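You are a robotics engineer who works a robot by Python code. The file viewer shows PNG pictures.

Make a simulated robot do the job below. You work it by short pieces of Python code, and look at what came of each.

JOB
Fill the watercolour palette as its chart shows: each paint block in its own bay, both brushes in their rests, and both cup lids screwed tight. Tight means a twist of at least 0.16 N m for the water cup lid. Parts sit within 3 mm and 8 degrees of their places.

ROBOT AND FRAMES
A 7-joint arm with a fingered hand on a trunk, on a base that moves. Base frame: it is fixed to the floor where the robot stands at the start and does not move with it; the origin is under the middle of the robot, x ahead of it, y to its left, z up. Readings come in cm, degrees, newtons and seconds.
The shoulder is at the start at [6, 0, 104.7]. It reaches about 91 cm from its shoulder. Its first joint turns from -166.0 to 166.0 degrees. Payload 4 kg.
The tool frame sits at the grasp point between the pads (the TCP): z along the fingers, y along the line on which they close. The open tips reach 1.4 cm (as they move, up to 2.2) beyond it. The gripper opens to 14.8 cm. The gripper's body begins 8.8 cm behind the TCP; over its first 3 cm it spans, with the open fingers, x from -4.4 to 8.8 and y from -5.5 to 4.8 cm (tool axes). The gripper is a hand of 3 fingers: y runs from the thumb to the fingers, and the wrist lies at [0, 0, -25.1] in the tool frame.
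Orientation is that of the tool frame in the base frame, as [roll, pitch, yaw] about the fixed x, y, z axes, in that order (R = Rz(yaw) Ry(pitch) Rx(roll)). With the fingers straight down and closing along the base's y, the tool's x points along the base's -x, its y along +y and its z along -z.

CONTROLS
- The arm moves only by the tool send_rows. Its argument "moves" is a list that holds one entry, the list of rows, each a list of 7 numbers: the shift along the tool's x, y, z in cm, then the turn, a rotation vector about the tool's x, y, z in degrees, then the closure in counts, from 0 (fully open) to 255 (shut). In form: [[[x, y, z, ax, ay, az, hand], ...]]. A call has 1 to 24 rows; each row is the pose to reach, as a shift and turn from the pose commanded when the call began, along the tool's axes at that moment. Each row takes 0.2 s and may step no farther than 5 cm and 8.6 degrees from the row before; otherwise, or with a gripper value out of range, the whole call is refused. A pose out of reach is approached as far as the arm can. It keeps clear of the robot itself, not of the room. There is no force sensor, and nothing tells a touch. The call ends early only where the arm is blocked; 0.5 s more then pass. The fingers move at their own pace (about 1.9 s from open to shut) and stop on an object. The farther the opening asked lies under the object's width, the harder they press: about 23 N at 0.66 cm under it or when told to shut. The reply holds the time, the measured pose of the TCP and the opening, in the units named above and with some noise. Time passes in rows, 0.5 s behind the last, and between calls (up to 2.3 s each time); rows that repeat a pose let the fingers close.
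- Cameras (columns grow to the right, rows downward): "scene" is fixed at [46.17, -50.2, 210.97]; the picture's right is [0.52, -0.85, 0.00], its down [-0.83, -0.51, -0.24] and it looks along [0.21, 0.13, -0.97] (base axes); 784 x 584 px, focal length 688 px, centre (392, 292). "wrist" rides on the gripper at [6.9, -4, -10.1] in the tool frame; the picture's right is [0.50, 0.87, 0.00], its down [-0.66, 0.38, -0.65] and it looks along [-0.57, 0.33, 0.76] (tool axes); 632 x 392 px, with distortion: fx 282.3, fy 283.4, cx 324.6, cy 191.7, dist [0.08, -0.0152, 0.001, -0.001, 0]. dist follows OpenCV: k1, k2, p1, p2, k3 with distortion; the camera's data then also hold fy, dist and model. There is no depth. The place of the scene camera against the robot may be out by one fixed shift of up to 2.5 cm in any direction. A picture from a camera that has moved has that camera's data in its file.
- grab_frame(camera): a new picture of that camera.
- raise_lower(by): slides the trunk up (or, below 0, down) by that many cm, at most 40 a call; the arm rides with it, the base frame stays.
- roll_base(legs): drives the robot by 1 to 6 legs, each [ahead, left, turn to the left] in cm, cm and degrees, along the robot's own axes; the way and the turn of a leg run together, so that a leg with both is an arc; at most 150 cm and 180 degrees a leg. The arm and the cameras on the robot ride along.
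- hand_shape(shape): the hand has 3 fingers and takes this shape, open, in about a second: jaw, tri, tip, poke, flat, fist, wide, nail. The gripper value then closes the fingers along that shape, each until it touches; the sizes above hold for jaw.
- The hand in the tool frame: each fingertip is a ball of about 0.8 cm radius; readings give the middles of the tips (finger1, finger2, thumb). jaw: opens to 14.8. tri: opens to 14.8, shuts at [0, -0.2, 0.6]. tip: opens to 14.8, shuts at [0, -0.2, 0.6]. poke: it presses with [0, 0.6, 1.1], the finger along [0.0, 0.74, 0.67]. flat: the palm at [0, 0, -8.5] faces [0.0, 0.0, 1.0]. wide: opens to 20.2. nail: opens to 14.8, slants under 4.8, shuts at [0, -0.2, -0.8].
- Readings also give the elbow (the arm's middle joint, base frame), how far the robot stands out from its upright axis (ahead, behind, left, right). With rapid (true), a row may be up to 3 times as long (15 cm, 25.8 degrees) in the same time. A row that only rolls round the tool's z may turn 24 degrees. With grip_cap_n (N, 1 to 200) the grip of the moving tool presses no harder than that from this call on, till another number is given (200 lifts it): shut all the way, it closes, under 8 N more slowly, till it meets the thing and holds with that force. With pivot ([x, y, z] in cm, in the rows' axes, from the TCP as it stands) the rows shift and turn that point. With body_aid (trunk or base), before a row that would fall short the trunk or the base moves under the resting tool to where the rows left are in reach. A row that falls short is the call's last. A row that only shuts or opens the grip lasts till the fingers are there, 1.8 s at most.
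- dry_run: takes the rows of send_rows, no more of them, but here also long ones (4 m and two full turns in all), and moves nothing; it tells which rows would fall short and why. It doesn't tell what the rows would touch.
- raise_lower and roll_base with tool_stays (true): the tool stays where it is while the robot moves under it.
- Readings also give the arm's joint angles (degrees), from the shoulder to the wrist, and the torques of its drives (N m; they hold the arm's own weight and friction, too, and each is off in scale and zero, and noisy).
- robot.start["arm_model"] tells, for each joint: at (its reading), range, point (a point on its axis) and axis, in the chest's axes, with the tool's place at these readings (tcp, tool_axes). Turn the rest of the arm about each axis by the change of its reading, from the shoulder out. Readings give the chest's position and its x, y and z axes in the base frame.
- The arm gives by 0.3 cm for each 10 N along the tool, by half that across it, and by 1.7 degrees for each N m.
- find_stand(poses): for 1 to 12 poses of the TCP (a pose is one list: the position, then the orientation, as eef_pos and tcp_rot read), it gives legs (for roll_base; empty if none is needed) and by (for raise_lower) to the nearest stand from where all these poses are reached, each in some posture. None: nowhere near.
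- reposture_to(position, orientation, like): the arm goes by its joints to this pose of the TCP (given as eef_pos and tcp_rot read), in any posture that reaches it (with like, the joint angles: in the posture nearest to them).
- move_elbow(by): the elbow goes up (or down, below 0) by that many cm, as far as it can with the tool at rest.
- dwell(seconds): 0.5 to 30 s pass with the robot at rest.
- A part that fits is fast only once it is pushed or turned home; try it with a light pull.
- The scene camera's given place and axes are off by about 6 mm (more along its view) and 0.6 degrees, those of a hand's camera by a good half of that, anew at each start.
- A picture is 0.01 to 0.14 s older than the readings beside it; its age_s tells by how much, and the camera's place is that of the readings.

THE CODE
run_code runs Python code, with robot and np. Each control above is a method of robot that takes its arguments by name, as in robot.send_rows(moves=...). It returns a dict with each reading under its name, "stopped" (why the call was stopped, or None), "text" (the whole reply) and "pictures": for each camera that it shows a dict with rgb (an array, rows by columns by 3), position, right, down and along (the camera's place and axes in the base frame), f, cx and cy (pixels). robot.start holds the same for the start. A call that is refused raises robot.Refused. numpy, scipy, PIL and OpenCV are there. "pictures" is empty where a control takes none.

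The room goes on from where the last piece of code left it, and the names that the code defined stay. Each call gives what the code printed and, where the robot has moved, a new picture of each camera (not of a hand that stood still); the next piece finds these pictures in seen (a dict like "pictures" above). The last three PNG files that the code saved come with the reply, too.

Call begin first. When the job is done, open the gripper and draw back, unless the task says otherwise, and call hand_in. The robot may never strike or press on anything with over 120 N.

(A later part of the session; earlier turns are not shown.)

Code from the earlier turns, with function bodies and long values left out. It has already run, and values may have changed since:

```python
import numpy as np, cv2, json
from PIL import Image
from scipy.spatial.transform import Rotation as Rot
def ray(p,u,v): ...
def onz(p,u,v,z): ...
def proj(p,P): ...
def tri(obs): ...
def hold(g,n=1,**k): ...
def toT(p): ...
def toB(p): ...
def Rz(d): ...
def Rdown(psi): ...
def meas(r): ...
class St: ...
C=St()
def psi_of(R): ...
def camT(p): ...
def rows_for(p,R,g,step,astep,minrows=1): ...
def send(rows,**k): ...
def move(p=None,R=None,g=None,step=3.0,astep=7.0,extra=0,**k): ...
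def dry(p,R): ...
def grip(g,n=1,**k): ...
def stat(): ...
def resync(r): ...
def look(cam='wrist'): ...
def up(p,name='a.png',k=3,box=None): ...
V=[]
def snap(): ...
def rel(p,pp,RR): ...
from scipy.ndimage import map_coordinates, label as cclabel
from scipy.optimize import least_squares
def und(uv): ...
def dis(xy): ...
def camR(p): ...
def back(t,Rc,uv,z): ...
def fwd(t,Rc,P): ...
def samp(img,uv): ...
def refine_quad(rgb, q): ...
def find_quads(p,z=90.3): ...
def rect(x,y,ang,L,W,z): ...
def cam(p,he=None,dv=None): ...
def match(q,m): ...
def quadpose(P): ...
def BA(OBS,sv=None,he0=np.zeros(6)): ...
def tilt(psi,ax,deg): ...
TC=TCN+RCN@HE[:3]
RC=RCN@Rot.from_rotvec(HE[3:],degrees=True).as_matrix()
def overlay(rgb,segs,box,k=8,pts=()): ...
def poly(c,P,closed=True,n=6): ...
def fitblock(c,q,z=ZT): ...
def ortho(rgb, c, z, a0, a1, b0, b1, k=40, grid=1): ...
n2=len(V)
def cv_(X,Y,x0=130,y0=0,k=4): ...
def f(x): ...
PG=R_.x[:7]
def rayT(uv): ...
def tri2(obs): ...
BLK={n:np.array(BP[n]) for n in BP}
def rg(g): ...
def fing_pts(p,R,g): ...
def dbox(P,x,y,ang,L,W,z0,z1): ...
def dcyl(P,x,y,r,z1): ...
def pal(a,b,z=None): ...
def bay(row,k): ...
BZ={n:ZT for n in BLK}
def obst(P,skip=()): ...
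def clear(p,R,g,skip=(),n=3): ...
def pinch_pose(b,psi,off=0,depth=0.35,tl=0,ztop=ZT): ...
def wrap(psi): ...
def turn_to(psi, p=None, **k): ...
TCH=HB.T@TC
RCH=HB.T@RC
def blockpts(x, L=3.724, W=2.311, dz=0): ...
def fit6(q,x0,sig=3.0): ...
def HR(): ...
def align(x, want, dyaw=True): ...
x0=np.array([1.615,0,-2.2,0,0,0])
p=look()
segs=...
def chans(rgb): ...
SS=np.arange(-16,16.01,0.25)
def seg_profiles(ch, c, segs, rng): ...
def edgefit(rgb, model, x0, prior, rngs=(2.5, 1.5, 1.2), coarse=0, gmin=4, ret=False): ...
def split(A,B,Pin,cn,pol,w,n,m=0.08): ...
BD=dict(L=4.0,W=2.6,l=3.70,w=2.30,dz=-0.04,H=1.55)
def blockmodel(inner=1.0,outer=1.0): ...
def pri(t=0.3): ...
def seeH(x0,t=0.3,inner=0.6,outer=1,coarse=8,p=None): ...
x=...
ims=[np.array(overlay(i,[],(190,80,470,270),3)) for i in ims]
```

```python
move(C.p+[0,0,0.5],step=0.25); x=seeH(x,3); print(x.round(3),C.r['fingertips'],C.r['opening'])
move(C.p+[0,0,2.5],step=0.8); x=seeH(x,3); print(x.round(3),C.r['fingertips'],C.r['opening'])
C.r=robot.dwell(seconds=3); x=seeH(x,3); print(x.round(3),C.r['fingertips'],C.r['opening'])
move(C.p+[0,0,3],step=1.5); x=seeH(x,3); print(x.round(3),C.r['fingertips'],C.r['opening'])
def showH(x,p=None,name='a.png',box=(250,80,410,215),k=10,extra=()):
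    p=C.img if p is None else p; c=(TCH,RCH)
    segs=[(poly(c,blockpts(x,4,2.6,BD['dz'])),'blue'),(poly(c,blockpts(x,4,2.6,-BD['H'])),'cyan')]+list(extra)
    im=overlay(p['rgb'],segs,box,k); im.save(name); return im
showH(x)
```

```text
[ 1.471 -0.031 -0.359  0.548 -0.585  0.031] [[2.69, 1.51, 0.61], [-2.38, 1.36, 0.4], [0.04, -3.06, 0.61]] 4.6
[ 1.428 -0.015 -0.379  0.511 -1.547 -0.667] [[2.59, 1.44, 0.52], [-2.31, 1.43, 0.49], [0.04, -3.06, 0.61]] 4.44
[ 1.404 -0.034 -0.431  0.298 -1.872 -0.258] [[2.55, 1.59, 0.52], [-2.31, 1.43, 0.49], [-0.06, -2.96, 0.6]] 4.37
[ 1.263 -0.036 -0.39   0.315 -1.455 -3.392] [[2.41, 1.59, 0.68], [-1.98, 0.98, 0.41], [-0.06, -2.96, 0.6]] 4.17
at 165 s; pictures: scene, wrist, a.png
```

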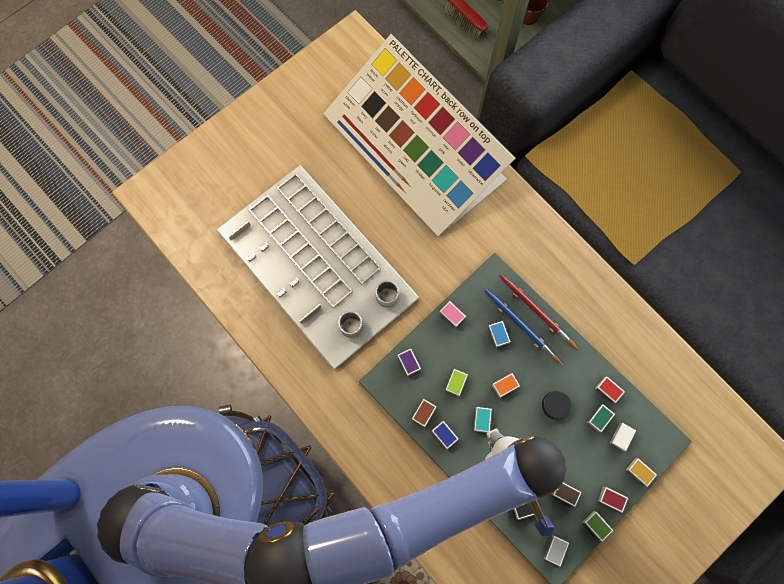

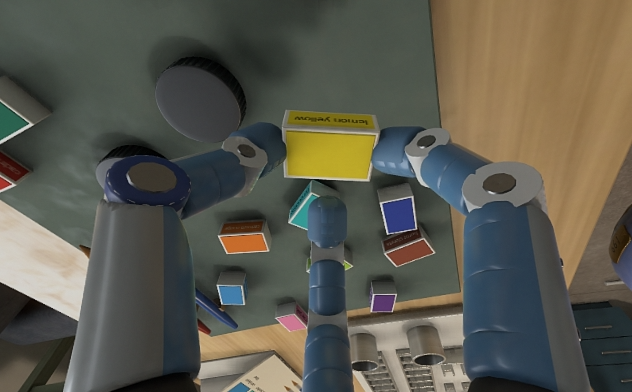

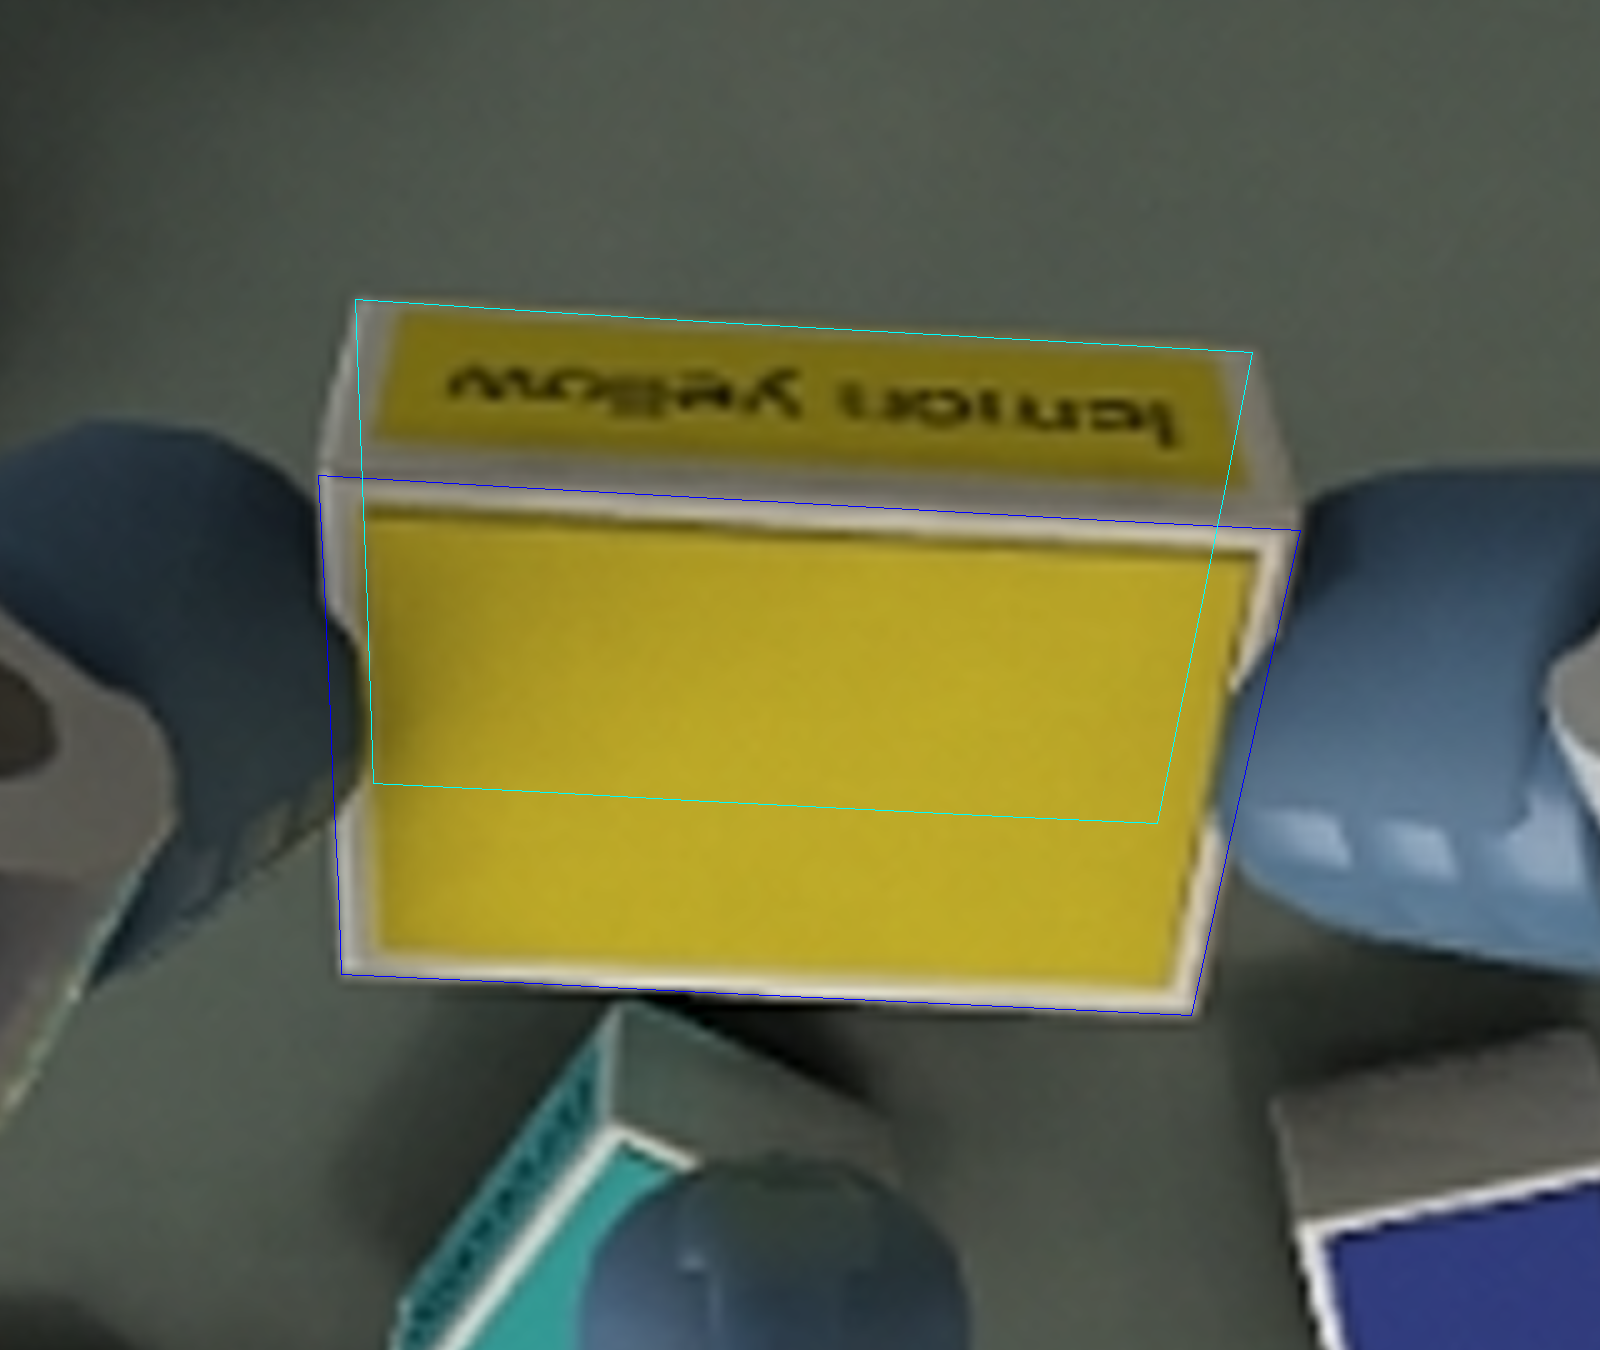

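```python
move(C.p+[0,0,-5.4],step=1.5)
def logrun(g,n,**k):
    global x
    for i in range(n):
        grip(g,1,**k); x=seeH(x,3); print(g,k,C.r['clock'],x.round(2),C.r['fingertips'],C.r['opening'])
logrun(180,6)
logrun(180,6,grip_cap_n=200)
```

```text
180 {} 166.6 [ 1.42 -0.04 -0.47  0.81 -1.52 -0.36] [[2.58, 1.61, 0.58], [-2.36, 1.38, 0.51], [-0.06, -2.96, 0.6]] 4.21
180 {} 167.3 [ 1.46 -0.03 -0.41  0.76 -1.83 -0.23] [[2.61, 1.54, 0.62], [-2.36, 1.38, 0.51], [0.01, -3.13, 0.6]] 4.43
180 {} 168.0 [ 1.37 -0.03 -0.42  0.62 -1.23 -1.57] [[2.64, 1.6, 0.66], [-2.19, 1.3, 0.51], [0.01, -3.06, 0.69]] 4.39
180 {} 168.7 [ 1.42 -0.06 -0.44  0.16 -1.93 -0.17] [[2.6, 1.57, 0.57], [-2.42, 1.47, 0.58], [0.01, -3.06, 0.69]] 4.33
180 {} 169.1 [ 1.44 -0.03 -0.44 -0.59 -2.07 -0.29] [[2.6, 1.57, 0.57], [-2.42, 1.47, 0.58], [-0.08, -3.06, 0.54]] 4.32
180 {} 169.4 [ 1.45 -0.02 -0.44 -0.75 -2.09 -0.24] [[2.6, 1.57, 0.57], [-2.42, 1.47, 0.58], [-0.08, -3.06, 0.54]] 4.32
180 {'grip_cap_n': 200} 169.7 [ 1.45 -0.02 -0.44 -0.76 -2.1  -0.23] [[2.6, 1.57, 0.57], [-2.42, 1.47, 0.58], [-0.08, -3.06, 0.54]] 4.32
180 {'grip_cap_n': 200} 170.0 [ 1.45 -0.02 -0.44 -0.75 -2.1  -0.23] [[2.6, 1.57, 0.57], [-2.42, 1.47, 0.58], [-0.08, -3.06, 0.54]] 4.32
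180 {'grip_cap_n': 200} 170.3 [ 1.44 -0.02 -0.44 -0.77 -2.08 -0.23] [[2.6, 1.57, 0.57], [-2.42, 1.47, 0.58], [-0.08, -3.06, 0.54]] 4.32
180 {'grip_cap_n': 200} 170.6 [ 1.45 -0.02 -0.44 -0.77 -2.09 -0.23] [[2.6, 1.57, 0.57], [-2.42, 1.47, 0.58], [-0.08, -3.06, 0.54]] 4.32
180 {'grip_cap_n': 200} 170.9 [ 1.45 -0.02 -0.44 -0.77 -2.08 -0.23] [[2.6, 1.57, 0.57], [-2.42, 1.47, 0.58], [-0.08, -3.06, 0.54]] 4.32
180 {'grip_cap_n': 200} 171.2 [ 1.45 -0.02 -0.44 -0.79 -2.11 -0.22] [[2.6, 1.57, 0.57], [-2.42, 1.47, 0.58], [-0.08, -3.06, 0.54]] 4.32
at 171 s; pictures: scene, wrist
```

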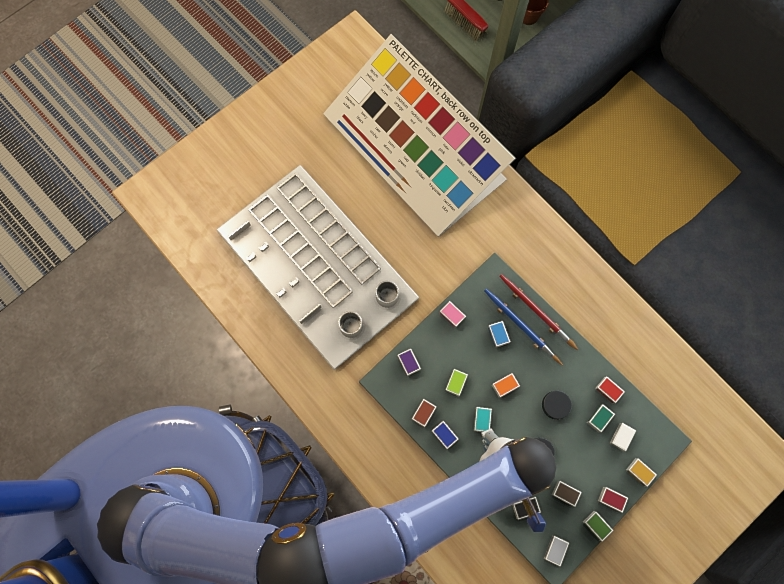

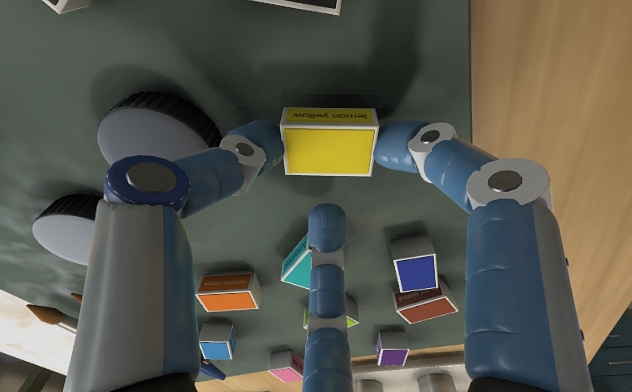

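```python
def seeB(n,p,x0=None,t=0.05,zs=3,coarse=6):
    # a lying block in the hand frame, from its rough table pose
    H=HR(); b=BLK[n]
    if x0 is None:
        pos=H.T@(np.array([b[0],b[1],BZ[n]])-C.p); Rb=H.T@Rz(b[2]-90); rv=Rot.from_matrix(Rb).as_rotvec(degrees=True)
        if abs(rv[2])>90: rv=Rot.from_matrix(Rb@Rz(180)).as_rotvec(degrees=True)
        x0=np.r_[pos,rv]
    o=edgefit(p['rgb'],blockmodel(0.6,1),x0,np.array([3,3,zs,t,t,20.]),coarse=coarse)
    return o
for d in [(0,0,3),(0,0,0),(.03,0,0),(.03,0,0),(.03,0,0),(-.03,0,0),(-.03,0,0),(0,.03,0),(0,.03,0),(0,-.03,0),(0,-.03,0),(0,0,-.1),(0,0,-.1),(0,0,.1),(0,0,-2.9)]:
    move(C.p+HR()@np.array(d),step=1.5); x=seeH(x,3); o=seeB('ultra',C.img); o2=seeB('orange',C.img)
    print(d,x.round(2),None if o is None else o[0][:3].round(3),None if o2 is None else o2[0][:3].round(3))
```

```text
(0, 0, 3) [ 1.43 -0.02 -0.45 -0.74 -2.82 -0.2 ] [-8.548 -5.796 -4.001] [-12.032   7.52   -3.926]
(0, 0, 0) [ 1.43 -0.02 -0.45 -0.72 -2.84 -0.21] [-8.545 -5.799 -3.973] [-12.025   7.509  -3.879]
(0.03, 0, 0) [ 1.43 -0.02 -0.45 -0.74 -2.83 -0.2 ] [-8.556 -5.813 -3.943] [-12.041   7.502  -3.846]
(0.03, 0, 0) [ 1.43 -0.02 -0.45 -0.71 -2.83 -0.22] [-8.584 -5.914 -3.889] [-12.07    7.391  -3.8  ]
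(0.03, 0, 0) [ 1.43 -0.02 -0.45 -0.73 -2.85 -0.21] [-8.689 -5.888 -3.956] [-12.152   7.419  -3.853]
(-0.03, 0, 0) [ 1.43 -0.02 -0.45 -0.73 -2.81 -0.21] [-8.567 -5.93  -3.907] [-12.077   7.372  -3.835]
(-0.03, 0, 0) [ 1.43 -0.02 -0.45 -0.73 -2.82 -0.2 ] [-8.544 -5.856 -3.875] [-12.038   7.448  -3.793]
(0, 0.03, 0) [ 1.43 -0.02 -0.45 -0.74 -2.83 -0.2 ] [-8.585 -5.957 -3.95 ] [-12.094   7.351  -3.875]
(0, 0.03, 0) [ 1.43 -0.02 -0.45 -0.71 -2.83 -0.22] [-8.583 -5.961 -3.934] [-12.09    7.345  -3.86 ]
(0, -0.03, 0) [ 1.43 -0.02 -0.45 -0.72 -2.81 -0.22] [-8.588 -5.971 -3.884] [-12.079   7.337  -3.805]
(0, -0.03, 0) [ 1.43 -0.02 -0.45 -0.73 -2.82 -0.21] [-8.595 -5.974 -3.885] [-12.079   7.336  -3.8  ]
(0, 0, -0.1) [ 1.43 -0.02 -0.45 -0.73 -2.81 -0.21] [-8.459 -5.94  -3.755] [-11.957   7.375  -3.689]
(0, 0, -0.1) [ 1.43 -0.02 -0.45 -0.74 -2.83 -0.22] [-8.475 -5.957 -3.622] [-11.955   7.359  -3.539]
(0, 0, 0.1) [ 1.43 -0.02 -0.45 -0.73 -2.81 -0.21] [-8.524 -5.934 -3.806] [-12.016   7.377  -3.733]
(0, 0, -2.9) [ 1.45 -0.02 -0.45 -0.81 -2.13 -0.22] [-8.568 -6.058 -0.929] [-11.999   7.261  -0.804]
at 178 s; pictures: scene, wrist
```

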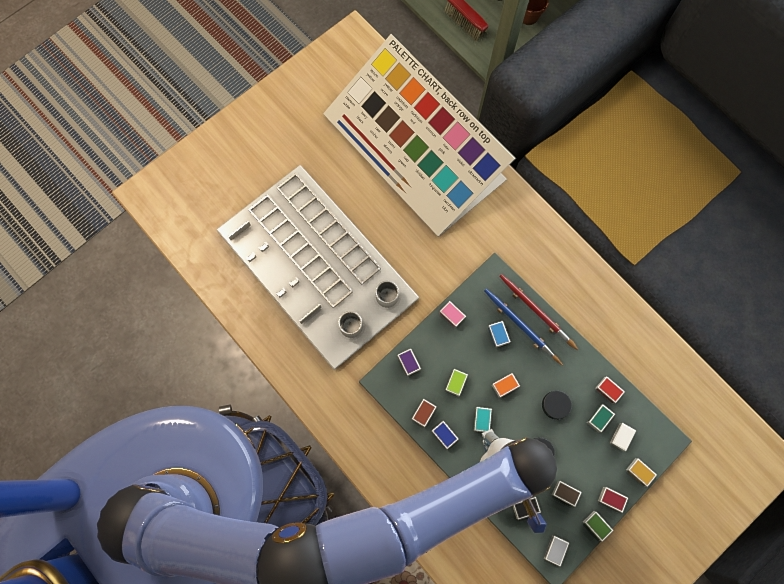

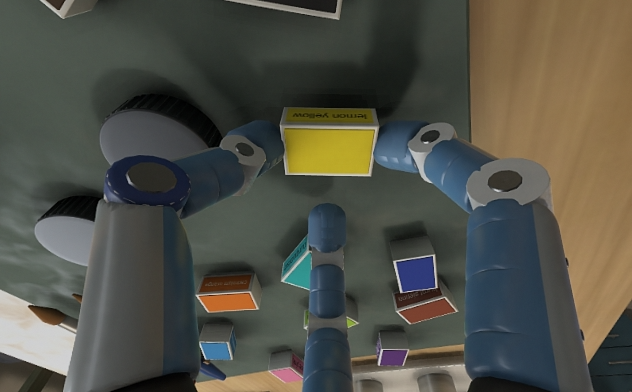

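```python
PD=dict(pit=3.103,Li=4.10,rp=6.813,t=0.38,tw=0.33,h=0.52)
FILLED={}   # (row,k)->name
def pal_segs(camp,D=PD):
    # palette-frame segments (origin: centre of divider 0 of the front row, wall top z=0)
    S=[]; pit,Li,rp,t,tw,h=[D[k] for k in('pit','Li','rp','t','tw','h')]
    for row in(0,1):
        a=row*rp
        for k in range(9):
            b=k*pit
            for sg in(-1,1):
                A=np.array([a-Li/2,b+sg*t/2,0]);B=A+[Li,0,0]; facing=(camp[1]-A[1])*sg>0
                S+=[s_+('d%d'%(facing),) for s_ in split(A,B,np.array([a,b,0]),'y',0,1.0,2,0.12)]
        for sa in(-1,1):
            for k in range(8):
                for j,off in enumerate((0,tw)):
                    A=np.array([a+sa*(Li/2+off),k*pit,0]);B=A+[0,pit,0]
                    S+=[s_+('w%d'%j,) for s_ in split(A,B,np.array([a+sa*(Li/2+tw/2),(k+.5)*pit,0]),'y',0,1.0,1,0.15)]
    return S
def hitbox(o,P,cen,Rb,half):
    oo=(o-cen)@Rb; d=(P-o)@Rb
    with np.errstate(divide='ignore',invalid='ignore'):
        t1=(-half-oo)/d; t2=(half-oo)/d
    tn=np.minimum(t1,t2).max(1); tf=np.maximum(t1,t2).min(1)
    return (tn<tf)&(tn<0.995)&(tf>0)
def fmask(g):
    m=np.zeros((392,632),np.uint8)
    for F in fing_pts(np.zeros(3),np.eye(3),g):
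        e=F[-1,:3].copy(); F=np.vstack([F]+[np.r_[e*[1,1,0]*(1-0.08*i)+[0,0,-4.4-i*0.8],1.2] for i in range(1,6)])
        for q in F:
            X=(q[:3]-TC)@RC
            if X[2]<1: continue
            xy=X[:2]/X[2]
            if xy@xy>2.5: continue
            uv=dis(xy)[0]; cv2.circle(m,(int(uv[0]),int(uv[1])),int(283*(q[3]+0.25)/X[2]*(1+.25*xy@xy))+3,1,-1)
    return m
def pal_visible(c,S,g,held=None):
    # c: camera in palette frame
    P=np.array([[s_[0],(s_[0]+s_[1])/2,s_[1]] for s_ in S]).reshape(-1,3); X=(P-c[0])@c[1]
    ok=(X[:,2]>2)&(np.abs(X[:,0]/X[:,2])<1.1)&(np.abs(X[:,1]/X[:,2])<0.7)&(np.linalg.norm(X,axis=1)<24)
    uv=fwd(*c,P); ok&=(uv[:,0]>5)&(uv[:,0]<626)&(uv[:,1]>5)&(uv[:,1]<386)
    m=fmask(g)
    if held is not None:
        Q=np.vstack([blockpts(held,4.4,3.0,0.1),blockpts(held,4.4,3.0,-1.65)]); cv2.fillConvexPoly(m,cv2.convexHull(fwd(TCH,RCH,Q).astype(np.int32)),1)
    ii=np.clip(uv,[0,0],[631,391]).astype(int); ok&=m[ii[:,1],ii[:,0]]==0
    for (row,k) in FILLED:
        ok&=~hitbox(c[0],P,np.array([row*PD['rp'],(k+.5)*PD['pit'],0.57]),np.eye(3),np.array([2.12,1.42,0.56]))
    ok=ok.reshape(-1,3).all(1)
    return [s_ for s_,o in zip(S,ok) if o]
def topal(c): return Rz(-PG[2])@(c[0]-[PG[0],PG[1],PG[6]]),Rz(-PG[2])@c[1]
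def dcam(c,x,piv):
    R=Rot.from_rotvec(x[3:6],degrees=True).as_matrix(); return piv+R@(c[0]-piv)+x[:3],R@c[1]
def regpal(p,g,held=None,c0=None,coarse=5,ret=False):
    c0=topal(cam(p)) if c0 is None else c0
    S=pal_visible(c0,pal_segs(c0[0]),g,held); S6=[s_[:6] for s_ in S]
    piv=c0[0]+c0[1][:,2]*13
    x,res,J=edgefit(p['rgb'],lambda x:(dcam(c0,x,piv),S6),np.zeros(6),np.array([.3,.3,.12,.15,.15,.3]),rngs=(2.0,1.5,1.25),coarse=coarse,gmin=2.5,ret=True)
    c=dcam(c0,x,piv); C.reg=(x,res,J,S,c)
    return c,x,float(np.median(np.abs(res))),len(J),len(S)
def showreg(p,name='a.png',box=(150,0,500,300),k=5,extra=()):
    x,res,J,S,c=C.reg
    segs=[(poly(c,[s_[0],s_[1]],False,3),'red' if j in J else 'orange') for j,s_ in enumerate(S)]+list(extra)
    im=overlay(p['rgb'],segs,box,k)
    if name: im.save(name)
    return im
for i in[1,2,3,6,8]+list(range(n2,n2+7)):
    c,xx,e,n,ns=regpal(V[i],0); _,res,J,S,_=C.reg
    print(i,xx.round(3),round(e,2),n,ns,{t:round(float(np.median([r_ for r_,j in zip(res,J) if S[j][6]==t] or [9])),2) for t in('d0','d1','w0','w1')})
    if i==n2+2: showreg(V[i])
Image.fromarray((C.img['rgb']*(1-0.5*fmask(180)[...,None])).astype(np.uint8)).save('b.png')
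```

```text
1 [ 0.099  0.325  0.044 -0.047 -0.066 -0.145] 0.27 30 39 {'d0': -0.11, 'd1': -0.32, 'w0': 0.41, 'w1': 0.45}
2 [ 0.07   0.064  0.135 -0.126 -0.123 -0.138] 0.36 58 63 {'d0': 0.54, 'd1': 0.15, 'w0': 0.39, 'w1': 0.53}
3 [ 0.03   0.014 -0.027 -0.024 -0.017  0.207] 0.35 51 58 {'d0': 0.58, 'd1': 0.09, 'w0': 0.43, 'w1': 0.76}
6 [ 0.1   -0.042  0.121 -0.095  0.001  0.059] 0.35 53 56 {'d0': 0.38, 'd1': 0.26, 'w0': 0.25, 'w1': 0.4}
8 [ 0.165 -0.042  0.016 -0.035 -0.114  0.151] 0.39 22 23 {'d0': 0.51, 'd1': 0.28, 'w0': 0.21, 'w1': 0.82}
24 [ 0.021 -0.017 -0.007  0.044  0.184  0.082] 0.33 95 111 {'d0': 0.0, 'd1': -0.05, 'w0': 0.4, 'w1': 0.8}
25 [ 0.002 -0.005 -0.013  0.145 -0.337 -0.044] 0.24 76 82 {'d0': 0.19, 'd1': -0.01, 'w0': 0.23, 'w1': 0.22}
26 [-0.053 -0.004  0.004 -0.193 -0.046  0.017] 0.33 69 72 {'d0': 0.12, 'd1': 0.08, 'w0': 0.55, 'w1': 0.95}
27 [ 0.037  0.068  0.035 -0.236 -0.124 -0.015] 0.31 55 62 {'d0': 0.25, 'd1': 0.19, 'w0': 0.56, 'w1': 0.51}
28 [ 0.188  0.036  0.109  0.234  0.137 -0.292] 0.28 66 72 {'d0': 0.1, 'd1': 0.13, 'w0': 0.36, 'w1': 0.4}
29 [ 0.157  0.024  0.04   0.087 -0.019 -0.125] 0.18 50 56 {'d0': -0.11, 'd1': -0.16, 'w0': 0.19, 'w1': 0.18}
30 [ 0.011  0.099 -0.064  0.26   0.041  0.151] 0.35 59 63 {'d0': 0.35, 'd1': 0.16, 'w0': 0.57, 'w1': 0.8}
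at 178 s; pictures: a.png, b.png
```

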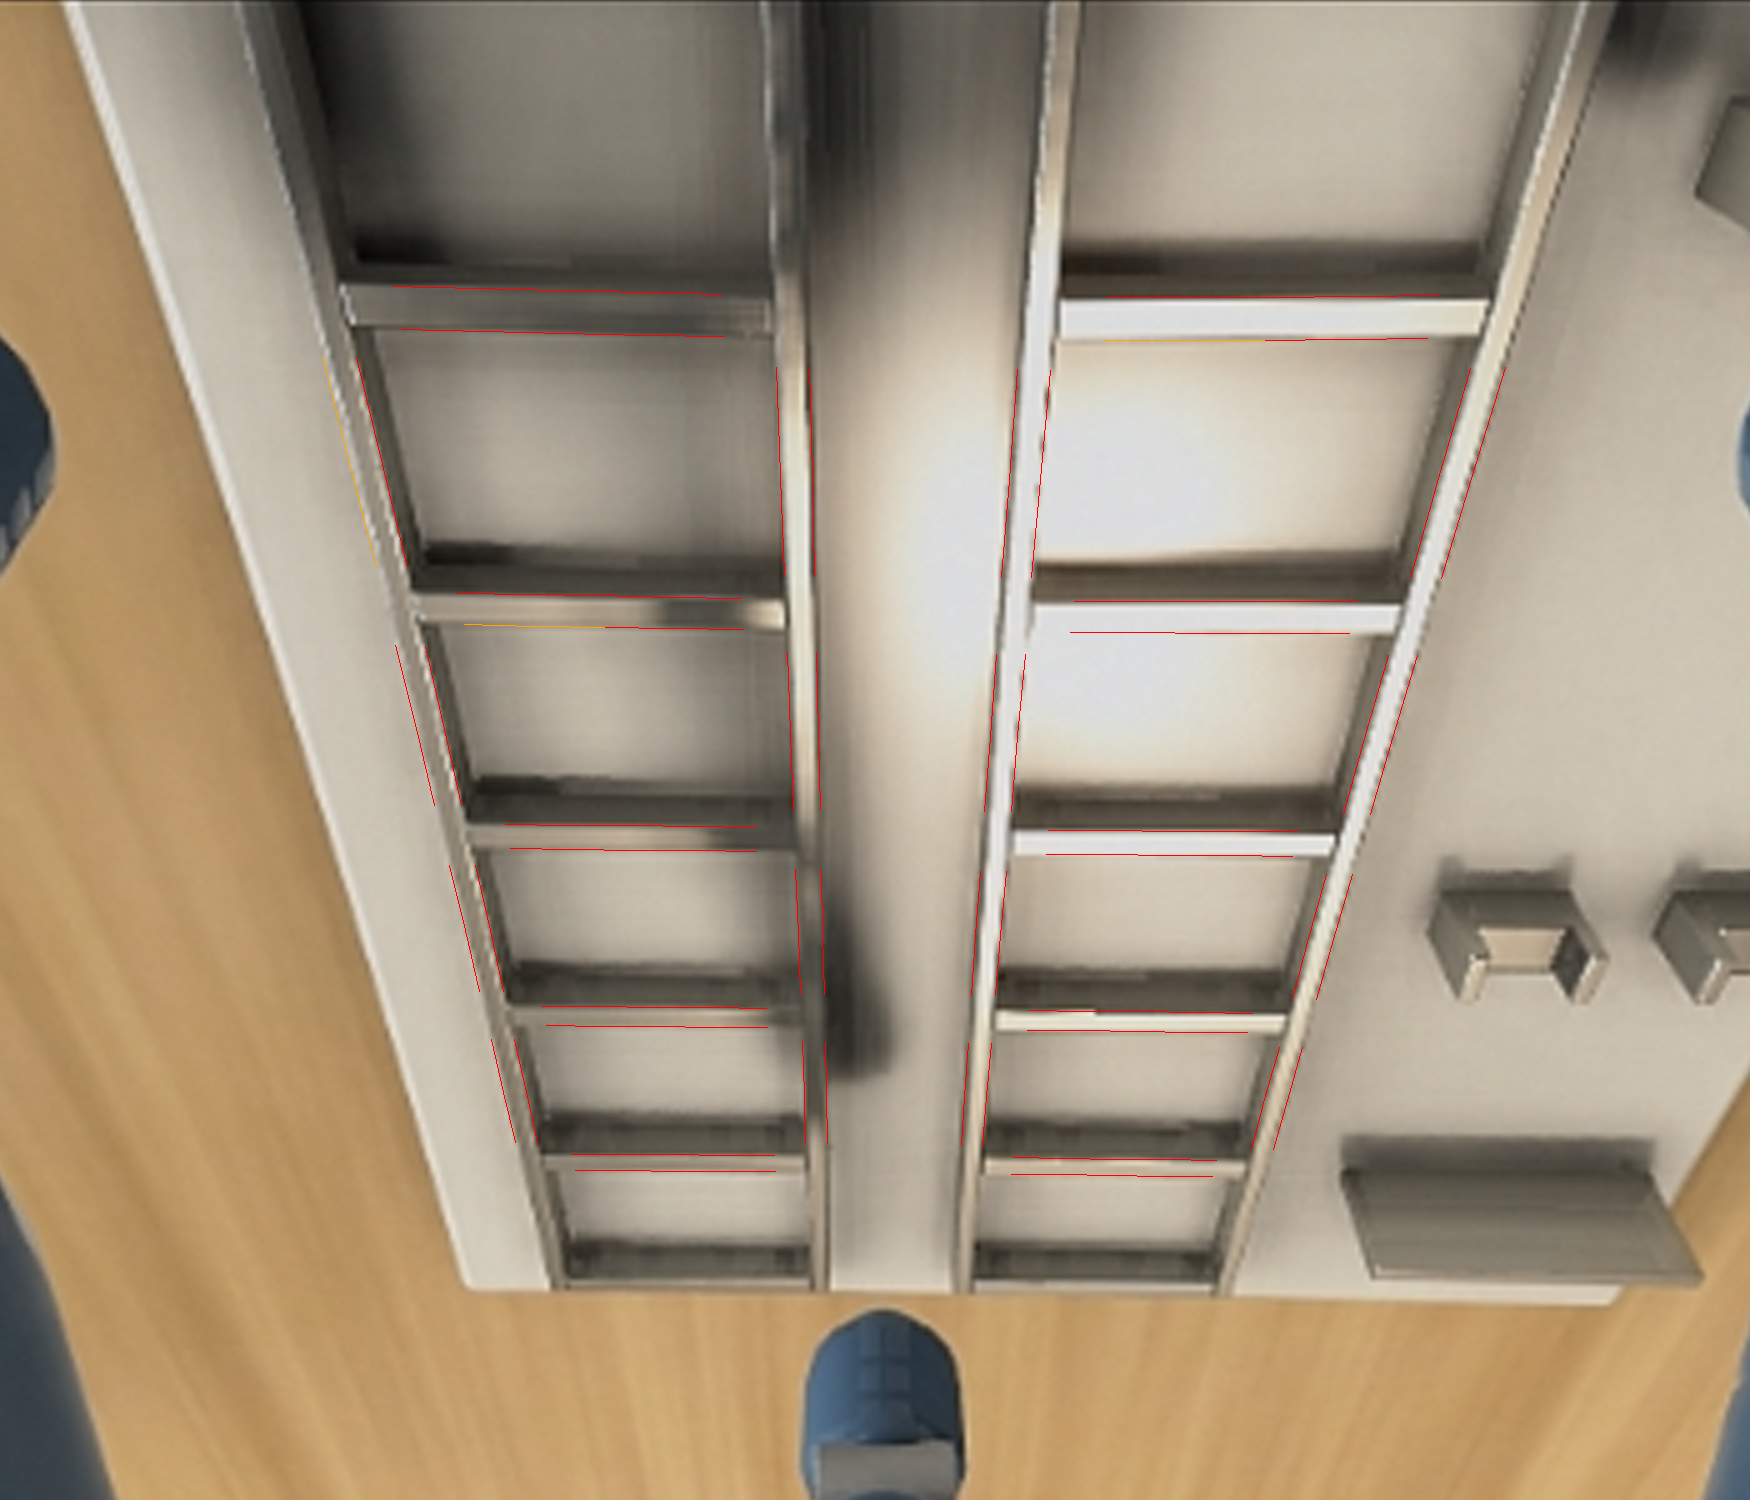

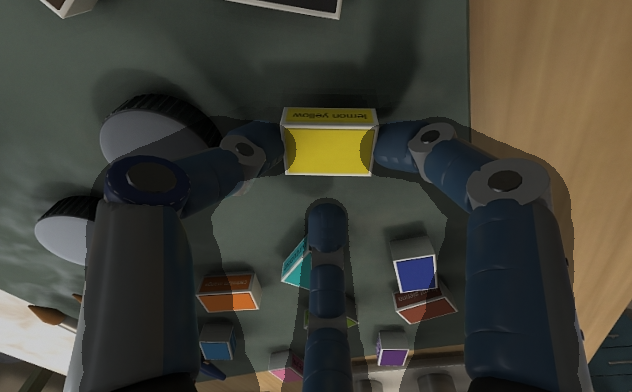

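```python
PD.update(t=0.36,Li=4.15,tw=0.27)
move(C.p+[0,0,-0.25],step=0.25); x=seeH(x,3); print(x.round(2))
move(C.p+[0,0,-0.15],step=0.25); x=seeH(x,3); print(x.round(2))
for g in(172,166,160,152):
    grip(g,1); x=seeH(x,3); print(g,C.r['clock'],x.round(2),C.r['fingertips'],C.r['opening'])
```

```text
[ 1.45 -0.02 -0.45 -0.84 -2.09 -0.2 ]
[ 1.45 -0.02 -0.45 -0.85 -2.06 -0.21]
172 180.5 [ 1.52 -0.02 -0.62  1.12  0.12 -1.12] [[2.85, 1.6, 0.65], [-2.8, 1.57, 0.55], [-0.05, -3.22, 0.64]] 4.87
166 181.0 [ 1.52 -0.02 -0.62  1.1   0.16 -1.07] [[2.89, 1.71, 0.6], [-2.9, 1.76, 0.6], [-0.03, -3.41, 0.59]] 5.15
160 181.5 [ 1.52 -0.02 -0.62  1.02  0.16 -1.04] [[3.07, 1.84, 0.58], [-2.98, 1.84, 0.61], [-0.05, -3.61, 0.6]] 5.5
152 182.1 [ 1.52 -0.03 -0.61  1.02  0.18 -1.06] [[3.3, 1.87, 0.55], [-3.17, 1.82, 0.64], [0.06, -3.8, 0.58]] 5.87
at 182 s; pictures: scene, wrist
```

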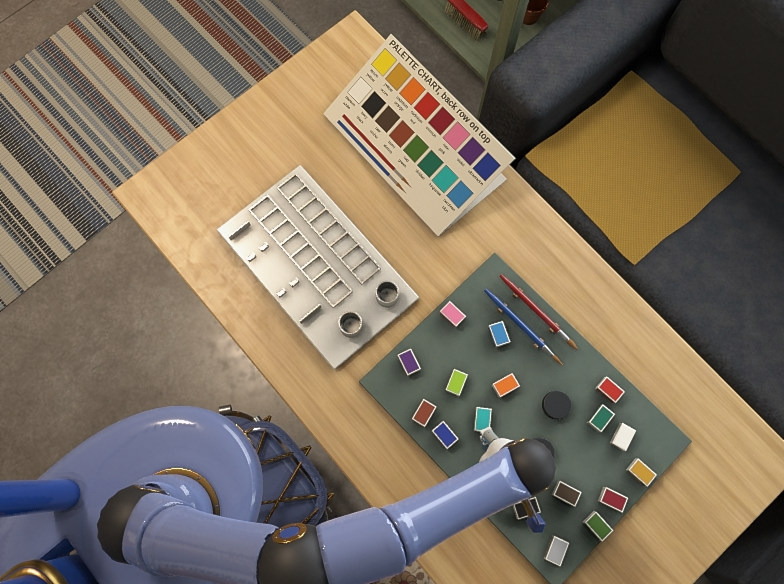

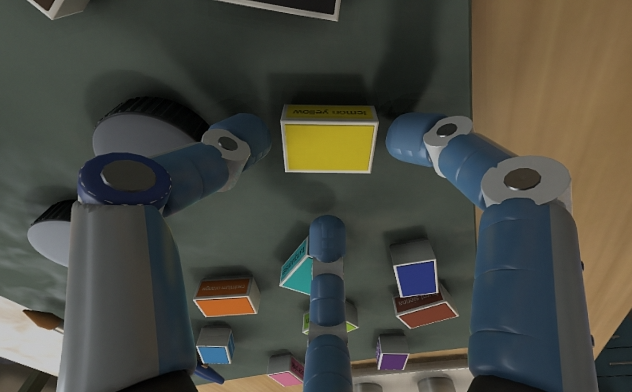

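```python
x=seeH(x)
move(*align(x,[0.95,0,-0.2]),step=0.4); x=seeH([0.95,0,-0.2,0,0,0]); print(x.round(2))
grip(164); x=seeH(x); print(x.round(2))
for i in range(5):
    grip(180,1); x=seeH(x,3); print(C.r['clock'],x.round(2),C.r['fingertips'],C.r['opening'])
for dz in(0.4,0.6,0,0,1,-1):
    move(C.p+[0,0,dz],step=0.5); x=seeH(x,3); print(C.r['clock'],x.round(2),C.r['fingertips'],C.r['opening'])
C.r=robot.dwell(seconds=8); x=seeH(x,3); print(C.r['clock'],x.round(2),C.r['fingertips'],C.r['opening'])
showH(x)
```

```text
[ 0.94  0.11 -0.28  0.09  0.02  0.12]
[ 0.88  0.08 -0.25  0.16  0.1  -0.85]
185.0 [ 0.46 -0.02 -0.23 -0.34 -0.27 -5.54] [[2.16, 1.77, 0.45], [-1.36, 0.81, 0.12], [0.0, -2.78, 0.65]] 4.06
185.7 [ 0.74 -0.08 -0.3   0.84  0.28 -0.49] [[2.71, 1.64, 0.6], [-2.47, 1.43, 0.48], [-0.05, -3.0, 0.62]] 4.29
186.4 [ 0.73 -0.08 -0.3   0.76  0.27 -0.22] [[2.71, 1.64, 0.6], [-2.47, 1.43, 0.48], [-0.05, -3.0, 0.62]] 4.44
187.1 [ 0.68 -0.07 -0.29  0.52  0.57 -1.07] [[2.56, 1.66, 0.64], [-2.32, 1.32, 0.55], [-0.05, -3.0, 0.62]] 4.4
187.8 [ 0.7  -0.06 -0.31  0.09  0.43 -0.77] [[2.71, 1.67, 0.61], [-2.4, 1.23, 0.48], [-0.05, -3.0, 0.62]] 4.36
188.5 [ 0.71 -0.08 -0.41  0.7  -2.99  0.11] [[2.74, 1.55, 0.74], [-2.48, 1.53, 0.49], [-0.05, -3.0, 0.62]] 4.36
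189.4 [ 0.66 -0.06 -0.36  0.57 -4.14 -0.96] [[2.59, 1.58, 0.59], [-2.29, 1.27, 0.55], [-0.05, -3.0, 0.62]] 4.38
189.9 [ 0.69 -0.07 -0.45 -0.31 -6.03 -0.24] [[2.67, 1.57, 0.65], [-2.56, 1.45, 0.61], [-0.05, -3.0, 0.62]] 4.24
190.2 [ 0.69 -0.07 -0.45 -0.3  -6.07 -0.26] [[2.67, 1.57, 0.65], [-2.47, 1.56, 0.54], [-0.05, -3.0, 0.62]] 4.31
191.1 [ 0.69 -0.07 -0.45 -0.31 -6.52 -0.28] [[2.67, 1.57, 0.65], [-2.47, 1.56, 0.54], [-0.05, -3.0, 0.62]] 4.31
191.9 [ 0.7  -0.07 -0.45 -0.26 -6.63 -0.23] [[2.67, 1.57, 0.65], [-2.47, 1.56, 0.54], [-0.05, -3.0, 0.62]] 4.31
199.9 [ 0.7  -0.07 -0.45 -0.18 -6.68 -0.27] [[2.67, 1.57, 0.65], [-2.47, 1.56, 0.54], [-0.05, -3.0, 0.62]] 4.31
at 200 s; pictures: scene, wrist, a.png
```

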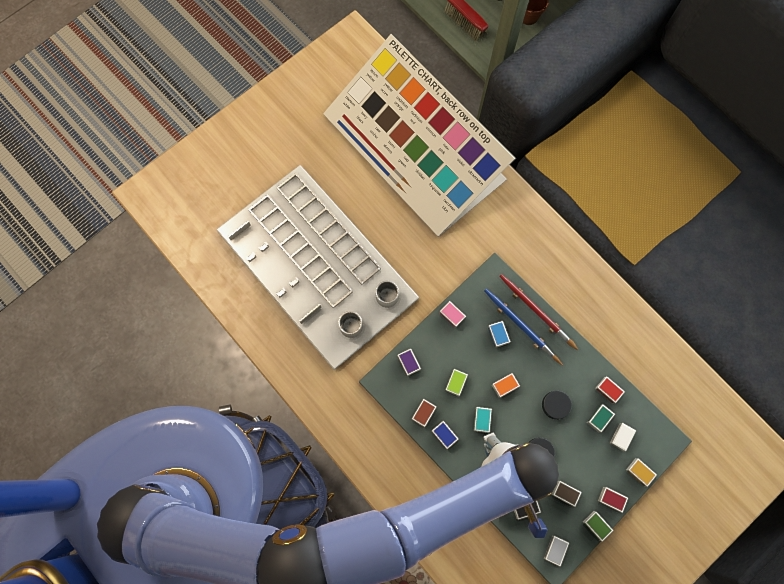

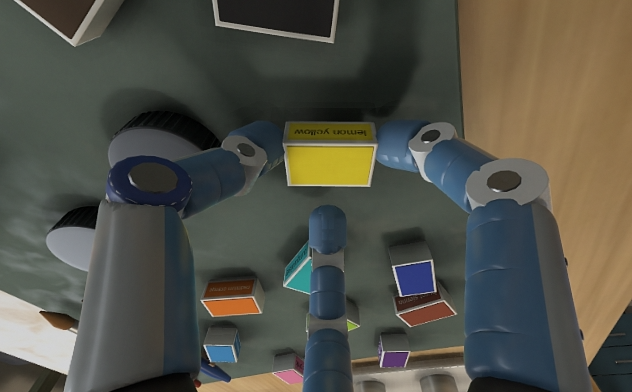

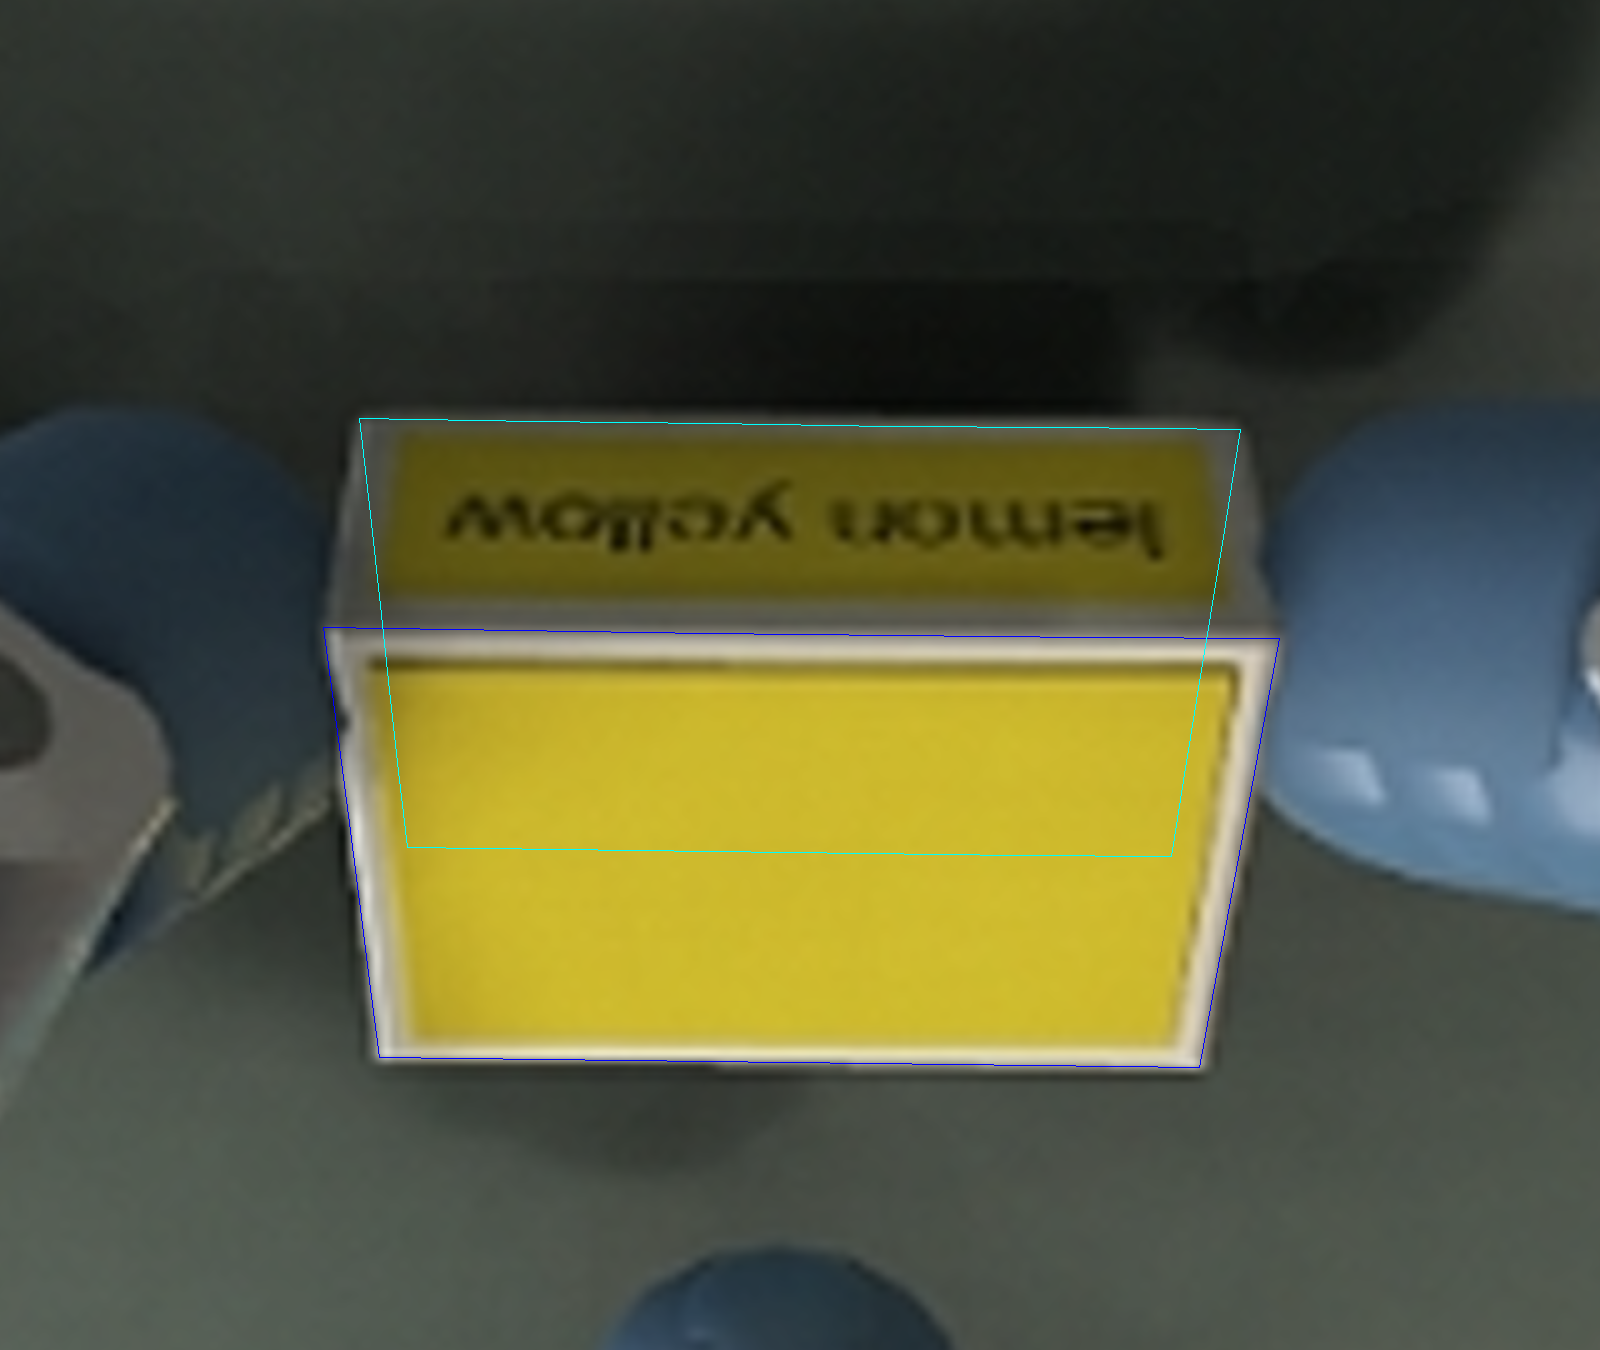

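```python
move(C.p+[0,0,-0.85],step=0.3); x=seeH(x,3); print(x.round(2))
grip(170); grip(156); x=seeH([x[0],x[1],x[2],0,0,0]); print(x.round(2))
def trial(g,u=1.7,z=-0.15,**k):
    global x
    move(*align(x,[u,0,z]),step=0.4); x=seeH([u,0,z,0,0,0]); print('start',x.round(2))
    grip(164,**k)
    for i in range(5):
        grip(g,1); x=seeH(x,3,coarse=10); print(C.r['clock'],x.round(2),C.r['fingertips'],C.r['opening'])
    for dz in(0.5,0.5,0,0,-0.9):
        move(C.p+[0,0,dz],step=0.5); x=seeH(x,3); print('  ',dz,C.r['clock'],x.round(2),C.r['fingertips'],C.r['opening'])
    grip(170); x=seeH(x,3,coarse=10); print('rel',x.round(2),C.r['fingertips']); grip(156); x=seeH([x[0],x[1],x[2],0,0,0]); print('rel',x.round(2))
trial(190)
```

```text
[ 0.61 -0.07 -0.31 -0.71 -5.89  0.43]
[ 0.77 -0.05 -0.28  0.03 -0.05 -0.46]
start [ 1.66  0.02 -0.09  0.19 -0.05  0.12]
Traceback (most recent call last):
  File "code34", line 13, in <module>
    trial(190)
    ~~~~~^^^^^
  File "code34", line 9, in trial
    grip(g,1); x=seeH(x,3,coarse=10); print(C.r['clock'],x.round(2),C.r['fingertips'],C.r['opening'])
                 ~~~~^^^^^^^^^^^^^^^
  File "code26", line 64, in seeH
    if o is None or o[1]>0.35 or o[2]<0.6: raise RuntimeError('block not seen well: %s'%(o,))
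                                           ^^^^^^^^^^^^^^^^^^^^^^^^^^^^^^^^^^^^^^^^^^^^^^^^^^
RuntimeError: block not seen well: (array([ 1.21197985, -0.25756074,  0.17764504,  0.44003224,  8.48276352, -5.38346444]), 0.20958459394779047, 0.40625)
at 206 s; pictures: scene, wrist
```

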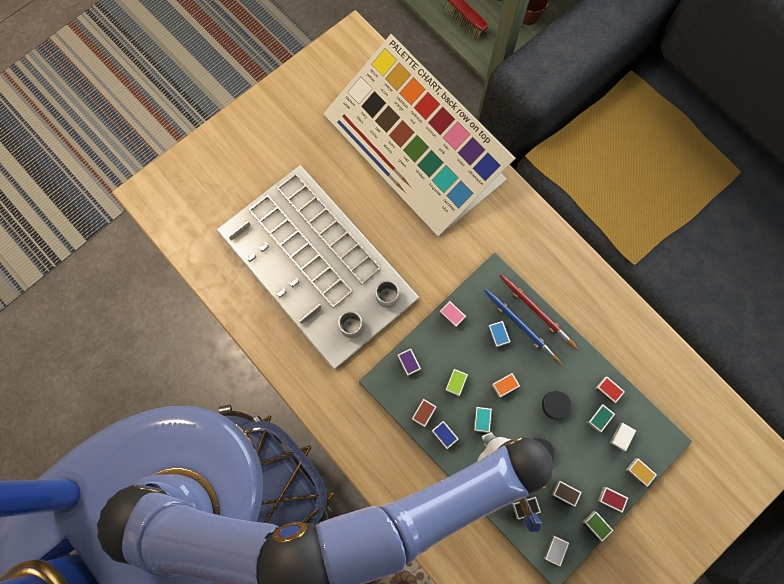

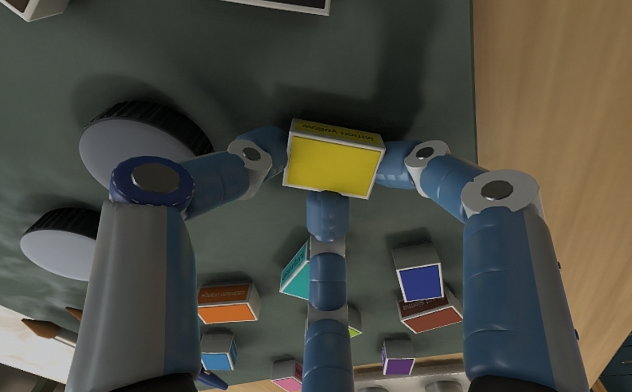

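```python
print(C.r['fingertips'],C.r['opening'])
ims=[]
for i in range(6):
    grip(190,2); p=look(); ims.append(np.array(overlay(p['rgb'],[],(230,90,430,260),3))); print(C.r['clock'],C.r['fingertips'],C.r['opening'])
Image.fromarray(np.vstack([np.hstack(ims[:3]),np.hstack(ims[3:])])).save('a.png')
grip(176); grip(166); grip(152)
def findH(z,near=(1.5,0)):
    p=look(); fake=dict(rgb=p['rgb'],position=TCH,right=RCH[:,0],down=RCH[:,1],along=RCH[:,2]); best=None
    for yaw in(0,-5,5,-10,10,-15,15,-22,22):
        o=edgefit(p['rgb'],blockmodel(0.6,1),np.r_[near,z,0,0,yaw],pri(),coarse=9)
        if o is not None and (best is None or o[2]-o[1]>best[2]-best[1]): best=o
    C.img=p; return best
print(findH(-0.1,(1.3,0)))
```

```text
[[1.93, 1.92, 0.41], [-0.79, 0.43, -0.23], [0.0, -2.71, 0.46]] 3.95
206.6 [[2.63, 1.56, 0.58], [-1.77, 0.96, 0.27], [0.04, -2.88, 0.6]] 3.95
207.2 [[2.63, 1.56, 0.58], [-1.62, 0.95, 0.32], [0.04, -2.88, 0.6]] 3.92
208.1 [[2.63, 1.56, 0.58], [-1.74, 1.07, 0.3], [0.04, -2.88, 0.6]] 4.1
209.0 [[2.49, 1.62, 0.6], [-1.72, 0.99, 0.28], [0.04, -2.88, 0.6]] 3.94
209.9 [[2.49, 1.62, 0.6], [-1.72, 0.99, 0.28], [0.04, -2.88, 0.6]] 3.95
210.5 [[2.54, 1.6, 0.63], [-1.54, 0.89, 0.22], [0.02, -2.83, 0.67]] 3.97
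(array([ 1.47041432, -0.04679881, -0.0872536 ,  0.18807924,  0.04888061, -1.8723689 ]), 0.1795488050829759, 1.0)
at 213 s; pictures: scene, wrist, a.png
```

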